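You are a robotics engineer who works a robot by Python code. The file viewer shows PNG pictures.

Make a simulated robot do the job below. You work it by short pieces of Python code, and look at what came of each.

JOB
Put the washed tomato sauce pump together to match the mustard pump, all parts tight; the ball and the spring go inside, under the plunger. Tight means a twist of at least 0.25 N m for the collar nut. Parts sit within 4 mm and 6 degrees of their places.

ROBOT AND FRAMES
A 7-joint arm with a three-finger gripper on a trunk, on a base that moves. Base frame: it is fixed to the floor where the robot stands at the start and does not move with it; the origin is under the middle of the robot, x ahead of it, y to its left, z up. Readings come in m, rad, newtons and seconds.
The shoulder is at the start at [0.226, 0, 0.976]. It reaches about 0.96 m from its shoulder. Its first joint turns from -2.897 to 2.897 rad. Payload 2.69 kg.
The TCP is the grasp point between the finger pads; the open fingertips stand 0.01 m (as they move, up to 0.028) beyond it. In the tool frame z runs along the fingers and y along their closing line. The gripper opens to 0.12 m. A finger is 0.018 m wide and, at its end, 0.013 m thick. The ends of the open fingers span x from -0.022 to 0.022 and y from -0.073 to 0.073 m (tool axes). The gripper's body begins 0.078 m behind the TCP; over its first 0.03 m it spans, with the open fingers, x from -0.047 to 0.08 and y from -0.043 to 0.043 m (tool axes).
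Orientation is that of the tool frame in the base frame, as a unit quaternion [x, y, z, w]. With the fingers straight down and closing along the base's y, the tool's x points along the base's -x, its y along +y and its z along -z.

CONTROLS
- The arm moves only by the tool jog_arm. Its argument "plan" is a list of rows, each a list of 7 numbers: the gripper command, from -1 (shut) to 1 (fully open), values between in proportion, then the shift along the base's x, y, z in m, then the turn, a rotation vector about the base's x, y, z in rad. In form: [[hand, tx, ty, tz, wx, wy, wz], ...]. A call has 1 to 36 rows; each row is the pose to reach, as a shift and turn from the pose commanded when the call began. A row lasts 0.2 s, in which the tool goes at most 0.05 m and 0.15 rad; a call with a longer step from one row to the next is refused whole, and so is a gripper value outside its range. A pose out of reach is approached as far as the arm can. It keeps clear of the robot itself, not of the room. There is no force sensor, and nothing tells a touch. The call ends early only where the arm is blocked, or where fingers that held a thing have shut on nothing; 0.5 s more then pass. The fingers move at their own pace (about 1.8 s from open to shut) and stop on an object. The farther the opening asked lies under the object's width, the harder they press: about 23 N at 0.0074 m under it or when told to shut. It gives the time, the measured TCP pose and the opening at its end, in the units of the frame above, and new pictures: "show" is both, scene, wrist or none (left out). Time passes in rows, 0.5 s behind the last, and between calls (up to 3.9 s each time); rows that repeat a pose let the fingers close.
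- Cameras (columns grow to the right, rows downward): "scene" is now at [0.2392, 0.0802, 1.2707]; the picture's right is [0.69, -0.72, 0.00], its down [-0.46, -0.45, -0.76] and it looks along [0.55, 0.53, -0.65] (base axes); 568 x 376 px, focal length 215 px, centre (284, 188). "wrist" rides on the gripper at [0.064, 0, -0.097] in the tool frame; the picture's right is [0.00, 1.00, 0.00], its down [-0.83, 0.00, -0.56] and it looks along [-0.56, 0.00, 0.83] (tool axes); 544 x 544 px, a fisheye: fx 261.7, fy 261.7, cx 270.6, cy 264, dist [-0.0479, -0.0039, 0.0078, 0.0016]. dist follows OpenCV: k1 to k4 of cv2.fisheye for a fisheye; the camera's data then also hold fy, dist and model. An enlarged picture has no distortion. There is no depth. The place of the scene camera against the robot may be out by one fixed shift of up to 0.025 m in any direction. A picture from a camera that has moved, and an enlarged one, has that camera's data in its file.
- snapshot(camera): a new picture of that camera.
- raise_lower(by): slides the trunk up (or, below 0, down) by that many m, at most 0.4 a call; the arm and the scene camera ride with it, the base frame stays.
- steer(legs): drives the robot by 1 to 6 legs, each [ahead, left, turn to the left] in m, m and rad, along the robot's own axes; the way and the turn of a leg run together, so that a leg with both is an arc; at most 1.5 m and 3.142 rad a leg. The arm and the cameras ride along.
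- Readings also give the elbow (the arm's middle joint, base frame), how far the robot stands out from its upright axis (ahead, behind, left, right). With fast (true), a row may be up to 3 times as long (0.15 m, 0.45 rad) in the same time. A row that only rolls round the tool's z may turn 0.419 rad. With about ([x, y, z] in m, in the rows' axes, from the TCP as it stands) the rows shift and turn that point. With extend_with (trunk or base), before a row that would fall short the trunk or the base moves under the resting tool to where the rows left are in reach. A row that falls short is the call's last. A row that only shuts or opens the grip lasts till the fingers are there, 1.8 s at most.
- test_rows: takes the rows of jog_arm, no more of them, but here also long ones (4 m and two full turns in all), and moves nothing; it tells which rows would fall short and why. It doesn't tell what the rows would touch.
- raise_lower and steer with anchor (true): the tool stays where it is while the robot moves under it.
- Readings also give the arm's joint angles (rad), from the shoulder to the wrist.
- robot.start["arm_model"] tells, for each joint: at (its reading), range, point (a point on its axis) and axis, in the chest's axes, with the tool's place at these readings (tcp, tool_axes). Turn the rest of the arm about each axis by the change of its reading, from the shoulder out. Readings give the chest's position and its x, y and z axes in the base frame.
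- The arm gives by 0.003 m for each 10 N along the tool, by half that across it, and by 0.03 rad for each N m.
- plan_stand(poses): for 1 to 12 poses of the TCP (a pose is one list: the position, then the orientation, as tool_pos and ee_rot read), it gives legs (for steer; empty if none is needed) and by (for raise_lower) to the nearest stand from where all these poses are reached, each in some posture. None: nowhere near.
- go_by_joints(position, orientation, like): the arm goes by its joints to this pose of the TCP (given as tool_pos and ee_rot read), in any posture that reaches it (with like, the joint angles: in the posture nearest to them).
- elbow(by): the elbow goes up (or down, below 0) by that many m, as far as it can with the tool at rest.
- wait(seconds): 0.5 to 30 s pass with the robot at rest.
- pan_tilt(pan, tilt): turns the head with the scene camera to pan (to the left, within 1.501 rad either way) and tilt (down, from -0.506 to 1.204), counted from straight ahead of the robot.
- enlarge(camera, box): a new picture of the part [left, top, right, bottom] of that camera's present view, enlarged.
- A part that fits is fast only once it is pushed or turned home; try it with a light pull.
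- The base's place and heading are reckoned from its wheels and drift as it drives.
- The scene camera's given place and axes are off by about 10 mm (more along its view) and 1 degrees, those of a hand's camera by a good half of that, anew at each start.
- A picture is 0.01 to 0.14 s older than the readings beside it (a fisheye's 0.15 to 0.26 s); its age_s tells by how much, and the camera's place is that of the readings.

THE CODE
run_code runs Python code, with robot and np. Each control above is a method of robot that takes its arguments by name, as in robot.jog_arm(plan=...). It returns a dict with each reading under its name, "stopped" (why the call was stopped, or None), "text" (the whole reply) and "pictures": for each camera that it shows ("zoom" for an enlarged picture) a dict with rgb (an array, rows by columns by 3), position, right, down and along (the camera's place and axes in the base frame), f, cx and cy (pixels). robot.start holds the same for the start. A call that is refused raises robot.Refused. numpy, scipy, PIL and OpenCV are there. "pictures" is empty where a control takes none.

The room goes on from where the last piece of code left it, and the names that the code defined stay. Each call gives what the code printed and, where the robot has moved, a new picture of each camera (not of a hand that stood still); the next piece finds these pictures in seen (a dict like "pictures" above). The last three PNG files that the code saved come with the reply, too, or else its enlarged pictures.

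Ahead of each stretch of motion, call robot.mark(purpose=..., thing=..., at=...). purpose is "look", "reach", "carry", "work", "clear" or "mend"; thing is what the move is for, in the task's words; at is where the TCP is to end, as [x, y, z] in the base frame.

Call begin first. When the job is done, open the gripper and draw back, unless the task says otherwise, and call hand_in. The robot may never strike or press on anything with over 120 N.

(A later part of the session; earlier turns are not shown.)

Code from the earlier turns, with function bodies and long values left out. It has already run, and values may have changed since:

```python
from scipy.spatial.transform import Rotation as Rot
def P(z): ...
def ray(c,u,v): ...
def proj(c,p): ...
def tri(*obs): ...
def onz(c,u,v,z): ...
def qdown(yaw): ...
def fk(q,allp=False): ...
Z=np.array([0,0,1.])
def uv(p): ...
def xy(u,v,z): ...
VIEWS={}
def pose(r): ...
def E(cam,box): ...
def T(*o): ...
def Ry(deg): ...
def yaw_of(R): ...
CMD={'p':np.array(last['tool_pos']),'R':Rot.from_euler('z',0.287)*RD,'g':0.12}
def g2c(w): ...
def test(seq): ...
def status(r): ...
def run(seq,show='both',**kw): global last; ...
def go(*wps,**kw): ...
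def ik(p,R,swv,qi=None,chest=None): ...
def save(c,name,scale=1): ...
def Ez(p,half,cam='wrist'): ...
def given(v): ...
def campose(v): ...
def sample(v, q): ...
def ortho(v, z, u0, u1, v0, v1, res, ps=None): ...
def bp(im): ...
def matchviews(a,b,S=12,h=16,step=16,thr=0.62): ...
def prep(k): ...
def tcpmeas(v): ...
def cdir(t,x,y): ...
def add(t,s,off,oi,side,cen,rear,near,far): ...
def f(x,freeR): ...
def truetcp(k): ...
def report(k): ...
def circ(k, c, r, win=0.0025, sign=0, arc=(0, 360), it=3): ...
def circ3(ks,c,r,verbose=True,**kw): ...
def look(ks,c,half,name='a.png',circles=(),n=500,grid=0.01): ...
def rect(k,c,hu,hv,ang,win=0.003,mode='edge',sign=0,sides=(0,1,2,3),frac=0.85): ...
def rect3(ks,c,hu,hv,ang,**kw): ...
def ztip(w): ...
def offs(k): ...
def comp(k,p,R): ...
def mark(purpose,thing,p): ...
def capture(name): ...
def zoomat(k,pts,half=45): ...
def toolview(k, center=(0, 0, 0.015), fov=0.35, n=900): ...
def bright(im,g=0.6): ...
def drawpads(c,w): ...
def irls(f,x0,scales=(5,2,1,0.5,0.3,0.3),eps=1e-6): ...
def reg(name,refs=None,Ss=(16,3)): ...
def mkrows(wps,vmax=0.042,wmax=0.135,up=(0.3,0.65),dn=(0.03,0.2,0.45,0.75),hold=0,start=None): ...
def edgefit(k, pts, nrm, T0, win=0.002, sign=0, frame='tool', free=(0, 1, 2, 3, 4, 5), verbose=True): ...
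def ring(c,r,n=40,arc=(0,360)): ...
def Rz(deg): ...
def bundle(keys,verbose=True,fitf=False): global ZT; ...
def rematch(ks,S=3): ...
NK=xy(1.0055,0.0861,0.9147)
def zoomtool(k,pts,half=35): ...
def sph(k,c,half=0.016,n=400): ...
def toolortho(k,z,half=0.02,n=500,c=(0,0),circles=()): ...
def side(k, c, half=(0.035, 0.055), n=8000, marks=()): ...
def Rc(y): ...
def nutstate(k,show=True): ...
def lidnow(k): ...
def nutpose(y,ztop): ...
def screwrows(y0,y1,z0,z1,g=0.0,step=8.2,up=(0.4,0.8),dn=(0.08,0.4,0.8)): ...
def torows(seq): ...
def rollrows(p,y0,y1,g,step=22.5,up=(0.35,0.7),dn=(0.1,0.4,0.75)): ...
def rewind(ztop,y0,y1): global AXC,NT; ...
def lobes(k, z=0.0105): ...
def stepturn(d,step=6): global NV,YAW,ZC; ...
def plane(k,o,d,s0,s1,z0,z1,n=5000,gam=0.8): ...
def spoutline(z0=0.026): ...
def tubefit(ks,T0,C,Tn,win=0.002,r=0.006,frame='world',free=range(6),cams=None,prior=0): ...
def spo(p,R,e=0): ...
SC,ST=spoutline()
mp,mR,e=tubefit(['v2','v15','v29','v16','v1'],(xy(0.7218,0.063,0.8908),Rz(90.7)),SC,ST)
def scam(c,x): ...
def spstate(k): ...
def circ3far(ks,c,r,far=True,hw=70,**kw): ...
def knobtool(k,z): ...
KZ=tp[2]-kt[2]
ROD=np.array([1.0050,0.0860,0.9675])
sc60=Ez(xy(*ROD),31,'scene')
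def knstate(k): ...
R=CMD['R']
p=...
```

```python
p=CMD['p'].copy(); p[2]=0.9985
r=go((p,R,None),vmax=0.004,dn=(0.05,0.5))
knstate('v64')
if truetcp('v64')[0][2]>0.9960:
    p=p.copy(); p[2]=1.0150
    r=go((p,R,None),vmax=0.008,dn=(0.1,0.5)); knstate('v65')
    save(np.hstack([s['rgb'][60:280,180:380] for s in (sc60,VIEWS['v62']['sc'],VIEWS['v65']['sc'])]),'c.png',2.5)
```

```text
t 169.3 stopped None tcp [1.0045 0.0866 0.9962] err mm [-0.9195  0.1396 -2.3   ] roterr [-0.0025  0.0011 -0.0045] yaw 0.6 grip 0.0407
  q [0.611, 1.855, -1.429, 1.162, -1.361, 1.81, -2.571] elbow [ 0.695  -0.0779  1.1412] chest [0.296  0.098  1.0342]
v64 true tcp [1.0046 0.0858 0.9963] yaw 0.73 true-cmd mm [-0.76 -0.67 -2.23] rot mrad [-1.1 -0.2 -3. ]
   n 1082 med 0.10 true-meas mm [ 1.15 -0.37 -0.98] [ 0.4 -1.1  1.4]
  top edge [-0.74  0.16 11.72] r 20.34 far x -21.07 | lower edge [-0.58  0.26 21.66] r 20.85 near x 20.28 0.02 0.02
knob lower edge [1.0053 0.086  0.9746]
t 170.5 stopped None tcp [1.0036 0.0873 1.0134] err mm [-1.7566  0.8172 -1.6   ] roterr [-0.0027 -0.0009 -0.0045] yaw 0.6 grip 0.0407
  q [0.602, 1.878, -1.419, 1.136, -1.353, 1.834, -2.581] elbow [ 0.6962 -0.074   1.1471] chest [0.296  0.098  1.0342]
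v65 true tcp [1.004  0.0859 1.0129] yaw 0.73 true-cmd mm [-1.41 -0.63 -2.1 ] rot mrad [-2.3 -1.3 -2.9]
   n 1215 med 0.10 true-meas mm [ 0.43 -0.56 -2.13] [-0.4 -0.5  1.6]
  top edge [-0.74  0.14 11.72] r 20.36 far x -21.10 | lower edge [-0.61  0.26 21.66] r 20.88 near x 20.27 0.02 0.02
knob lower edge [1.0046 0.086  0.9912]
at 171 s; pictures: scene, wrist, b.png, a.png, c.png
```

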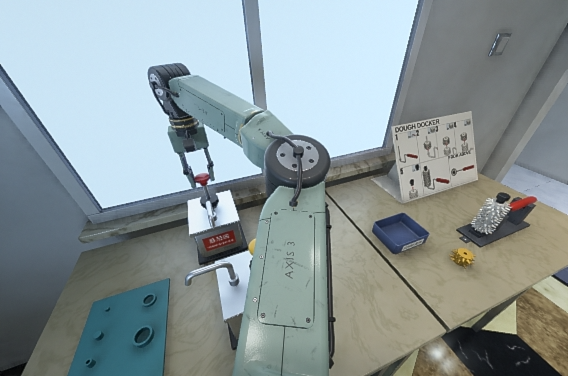

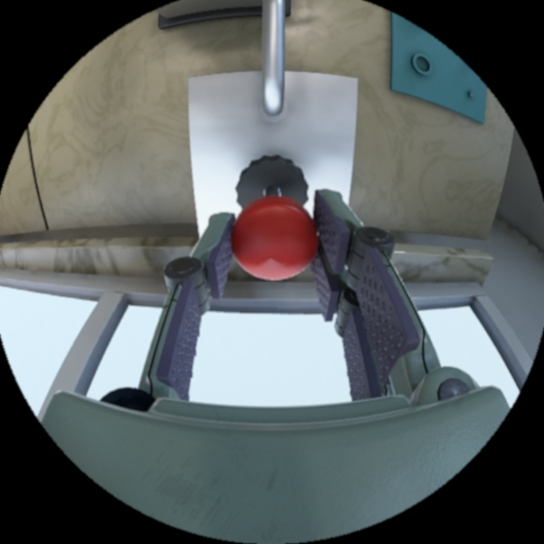

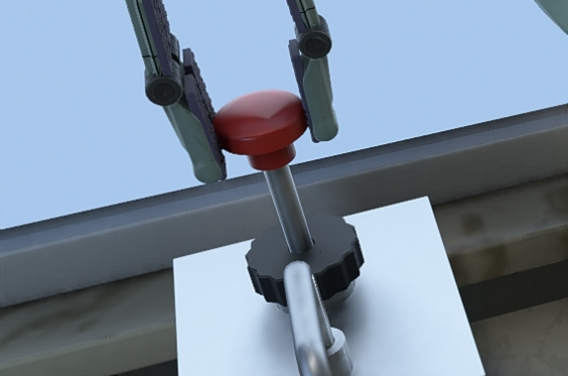

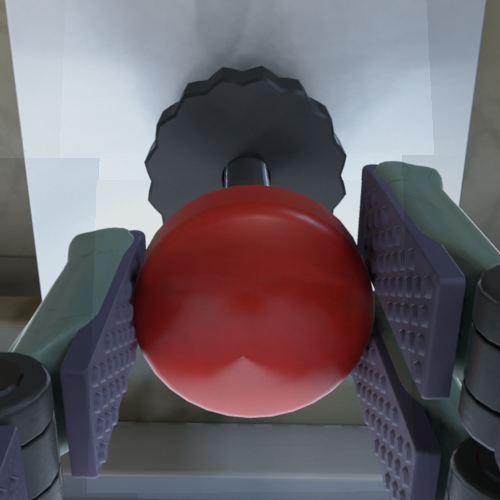

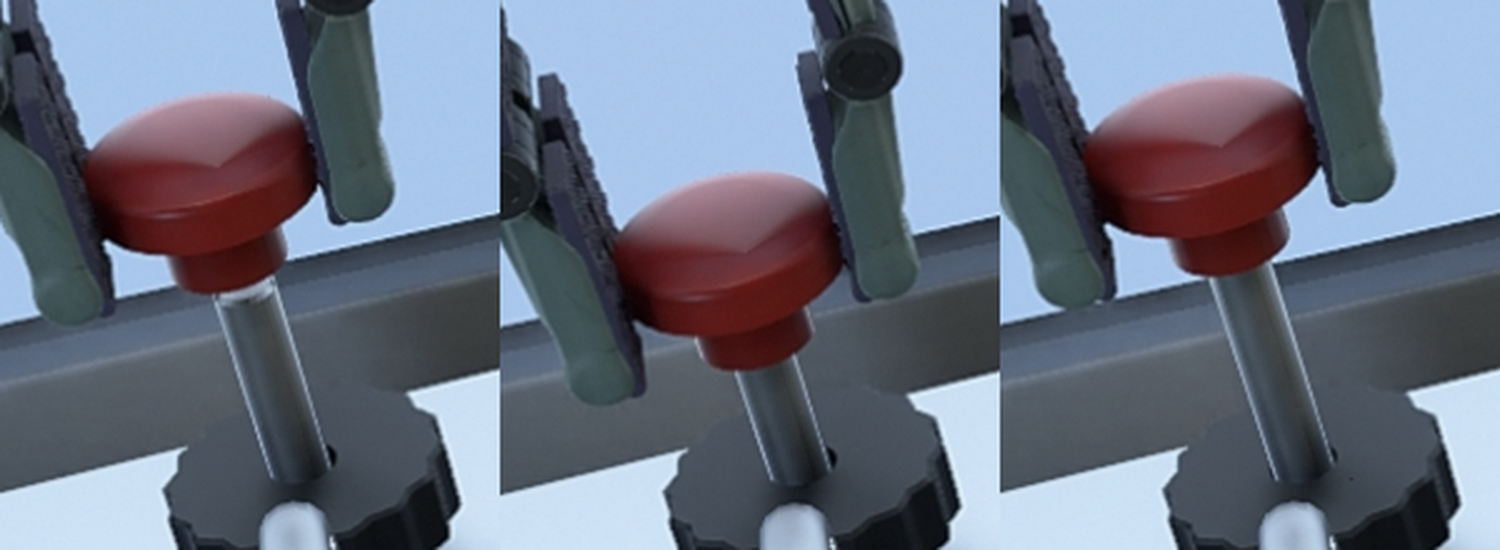

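```python
p=CMD['p'].copy(); p[2]=0.9915; R=CMD['R']
r=go((p,R,None),vmax=0.01,dn=(0.1,0.5))
pe=xy(0.90,0.17,1.09); mark('clear','knob',pe)
seq=[(p,R,0.054)]; seq+=mkrows([(p+Z*0.04,R,0.075),(pe,Ry(-20),0.12)],start=seq[-1],vmax=0.035,dn=(0.02,0.15,0.45,0.75))
print(test(seq)); r=run(seq)
v=capture('v66'); zoomat('v66',[(1.005,0.086,0.975),(1.005,0.086,0.92),(0.94,0.085,0.935),(0.90,0.085,0.96),(0.86,0.085,0.95)],35); reg('v66'); LW=lidnow('v66')
a_,b_,e=tubefit(['v66','v57','v60'],(xy(0.940,0.0846,0.8906),Rz(180.8)),SC,ST); spo(a_,b_,e); print('mustard:'); spo(mp,mR)
print('knob lower edge',circ('v66',(1.005,0.086,0.9717),0.021,arc=(75,225),win=0.002))
save(np.hstack([plane('v66',(0.940,0.0846),(-1,-0.013),-0.10,0.10,0.875,1.01,3500),plane('v15',(0.7215,0.0626),(-0.011,1),-0.10,0.10,0.875,1.01,3500)]),'a.png')
save(E('scene',[160,160,330,345]),'b.png',1.5)
look(['v1','v66'],(0.985,0.085,0.772),0.12,'c.png')
```

```text
t 171.8 stopped None tcp [1.0049 0.0877 0.9924] err mm [-0.4693  1.2564  0.9   ] roterr [-0.0027 -0.0009 -0.0025] yaw 0.8 grip 0.0407
  q [0.616, 1.848, -1.431, 1.178, -1.367, 1.801, -2.564] elbow [ 0.6949 -0.0783  1.1394] chest [0.2959 0.0979 1.0343]
every row is in reach
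t 174.8 stopped None tcp [0.8991 0.1699 1.089 ] err mm [-0.9367 -0.1032 -1.    ] roterr [-0.0044  0.0057  0.0051] yaw -19.7 grip 0.1188
  q [0.665, 2.04, -1.306, 1.443, -1.115, 1.869, -1.897] elbow [ 0.6644 -0.0768  1.208 ] chest [0.296  0.098  1.0341]
v66 true tcp [0.8993 0.1691 1.0886] yaw -19.85 true-cmd mm [-0.71 -0.9  -1.37] rot mrad [-4.1  3.7  2.6]
   n 1603 med 0.10 true-meas mm [ 0.45 -0.55 -0.79] [-1.1 -1.6 -0.6]
   lid [0.9847 0.0855 0.8934] yaw 0.82 neck [1.0047 0.0857] e 0.14
foot [0.9373 0.0884 0.8893] axis [ 0.0328 -0.0579  0.9978] dir [-0.9994 -0.0126  0.0321] corner [0.9396 0.0842 0.9612] e 0.07
mustard:
foot [0.7216 0.0626 0.8907] axis [-0.005  -0.0008  1.    ] dir [-0.0102  0.9999  0.0007] corner [0.7213 0.0625 0.9627] e 0.00
knob lower edge (array([1.005 , 0.0856, 0.9717]), np.float64(0.02081817691052628), 0.03928190935526335)
at 175 s; pictures: scene, wrist, a.png, b.png, c.png
```

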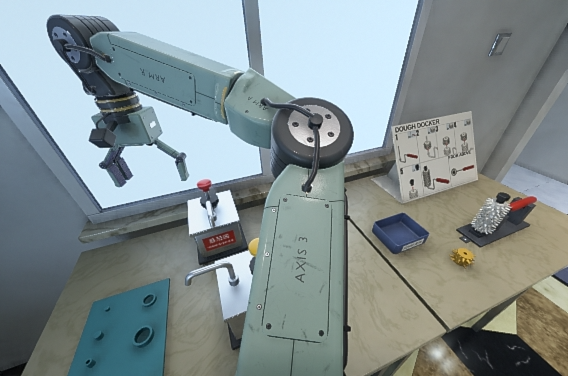

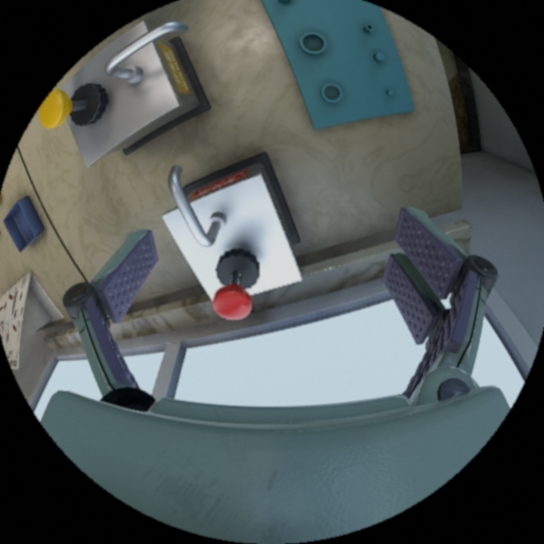

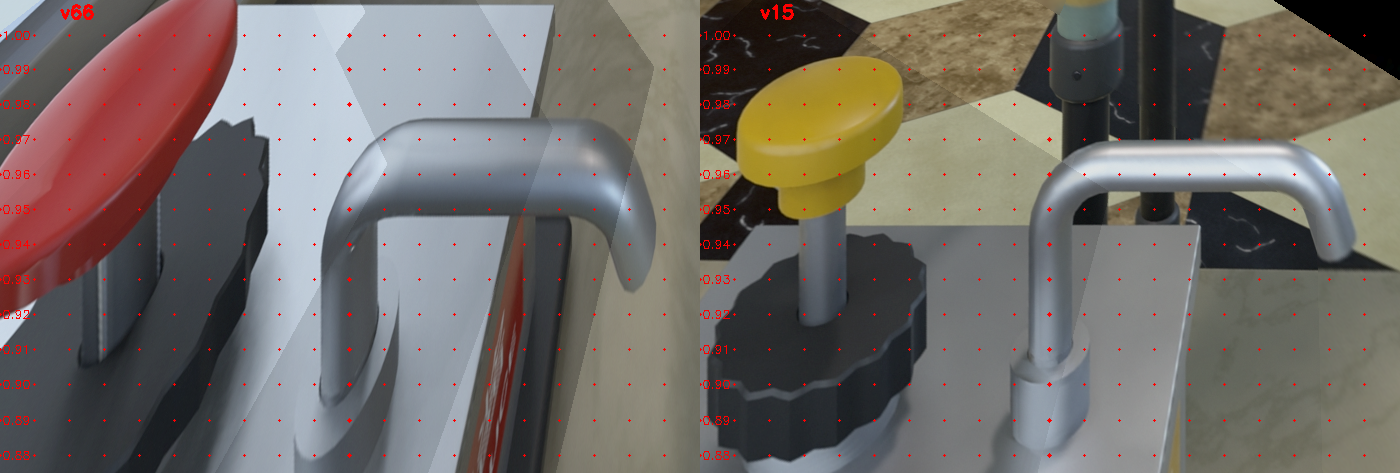

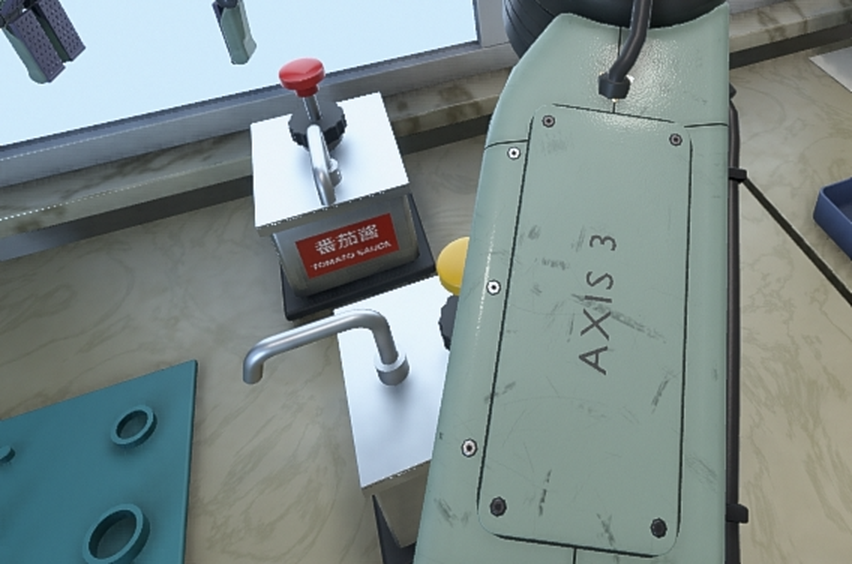

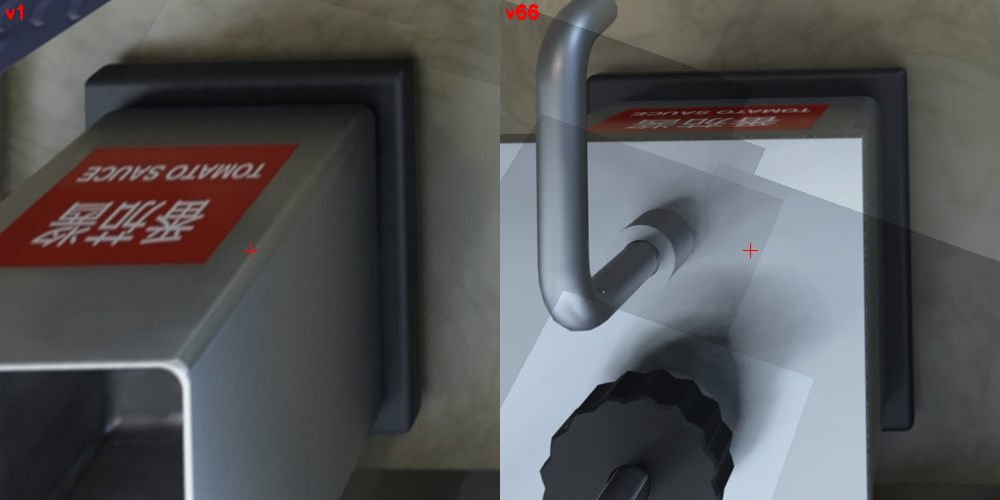

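```python
look(['v47','v50','v66'],(1.0053,0.0856,0.9225),0.035,'a.png',[0.0272],n=450)
a_,b_,e=tubefit(['v66'],(xy(0.940,0.0846,0.8906),Rz(180.8)),SC,ST,free=(0,2,5)); spo(a_,b_,e)
save(Ez(NK+Z*0.02,36,'scene'),'b.png',1.5)
```

```text
foot [0.9401 0.0846 0.8908] axis [0. 0. 1.] dir [-0.9999 -0.017   0.    ] corner [0.9401 0.0846 0.9628] e 0.04
at 175 s; pictures: a.png, b.png
```

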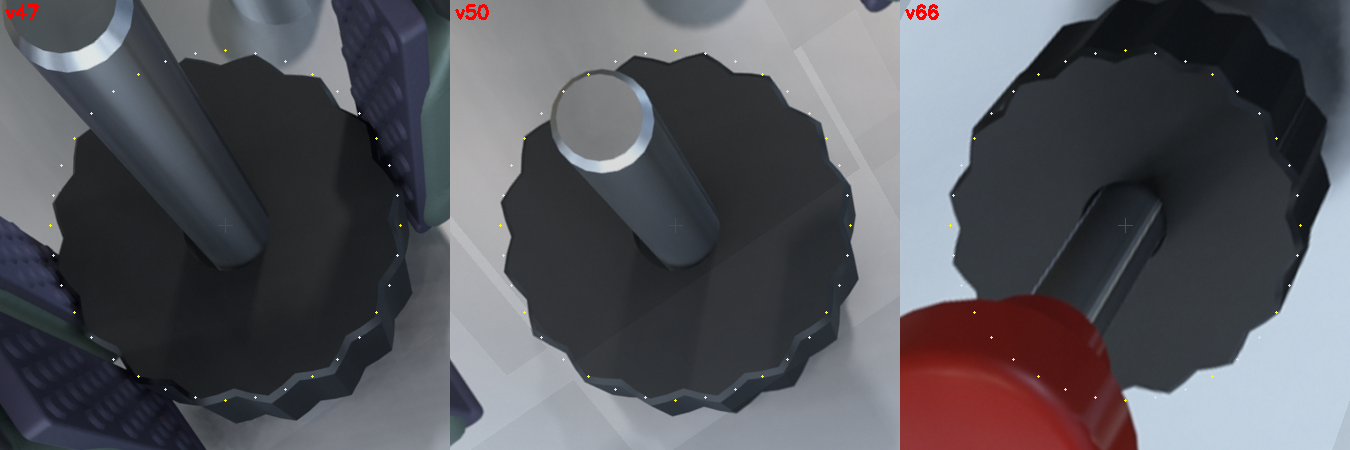

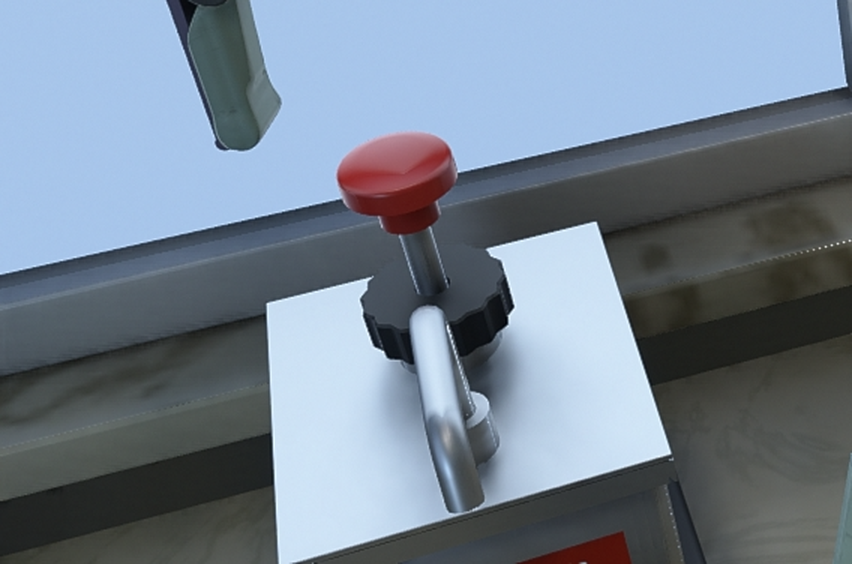

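Request:
hand_in()

```text
Handed in.
```

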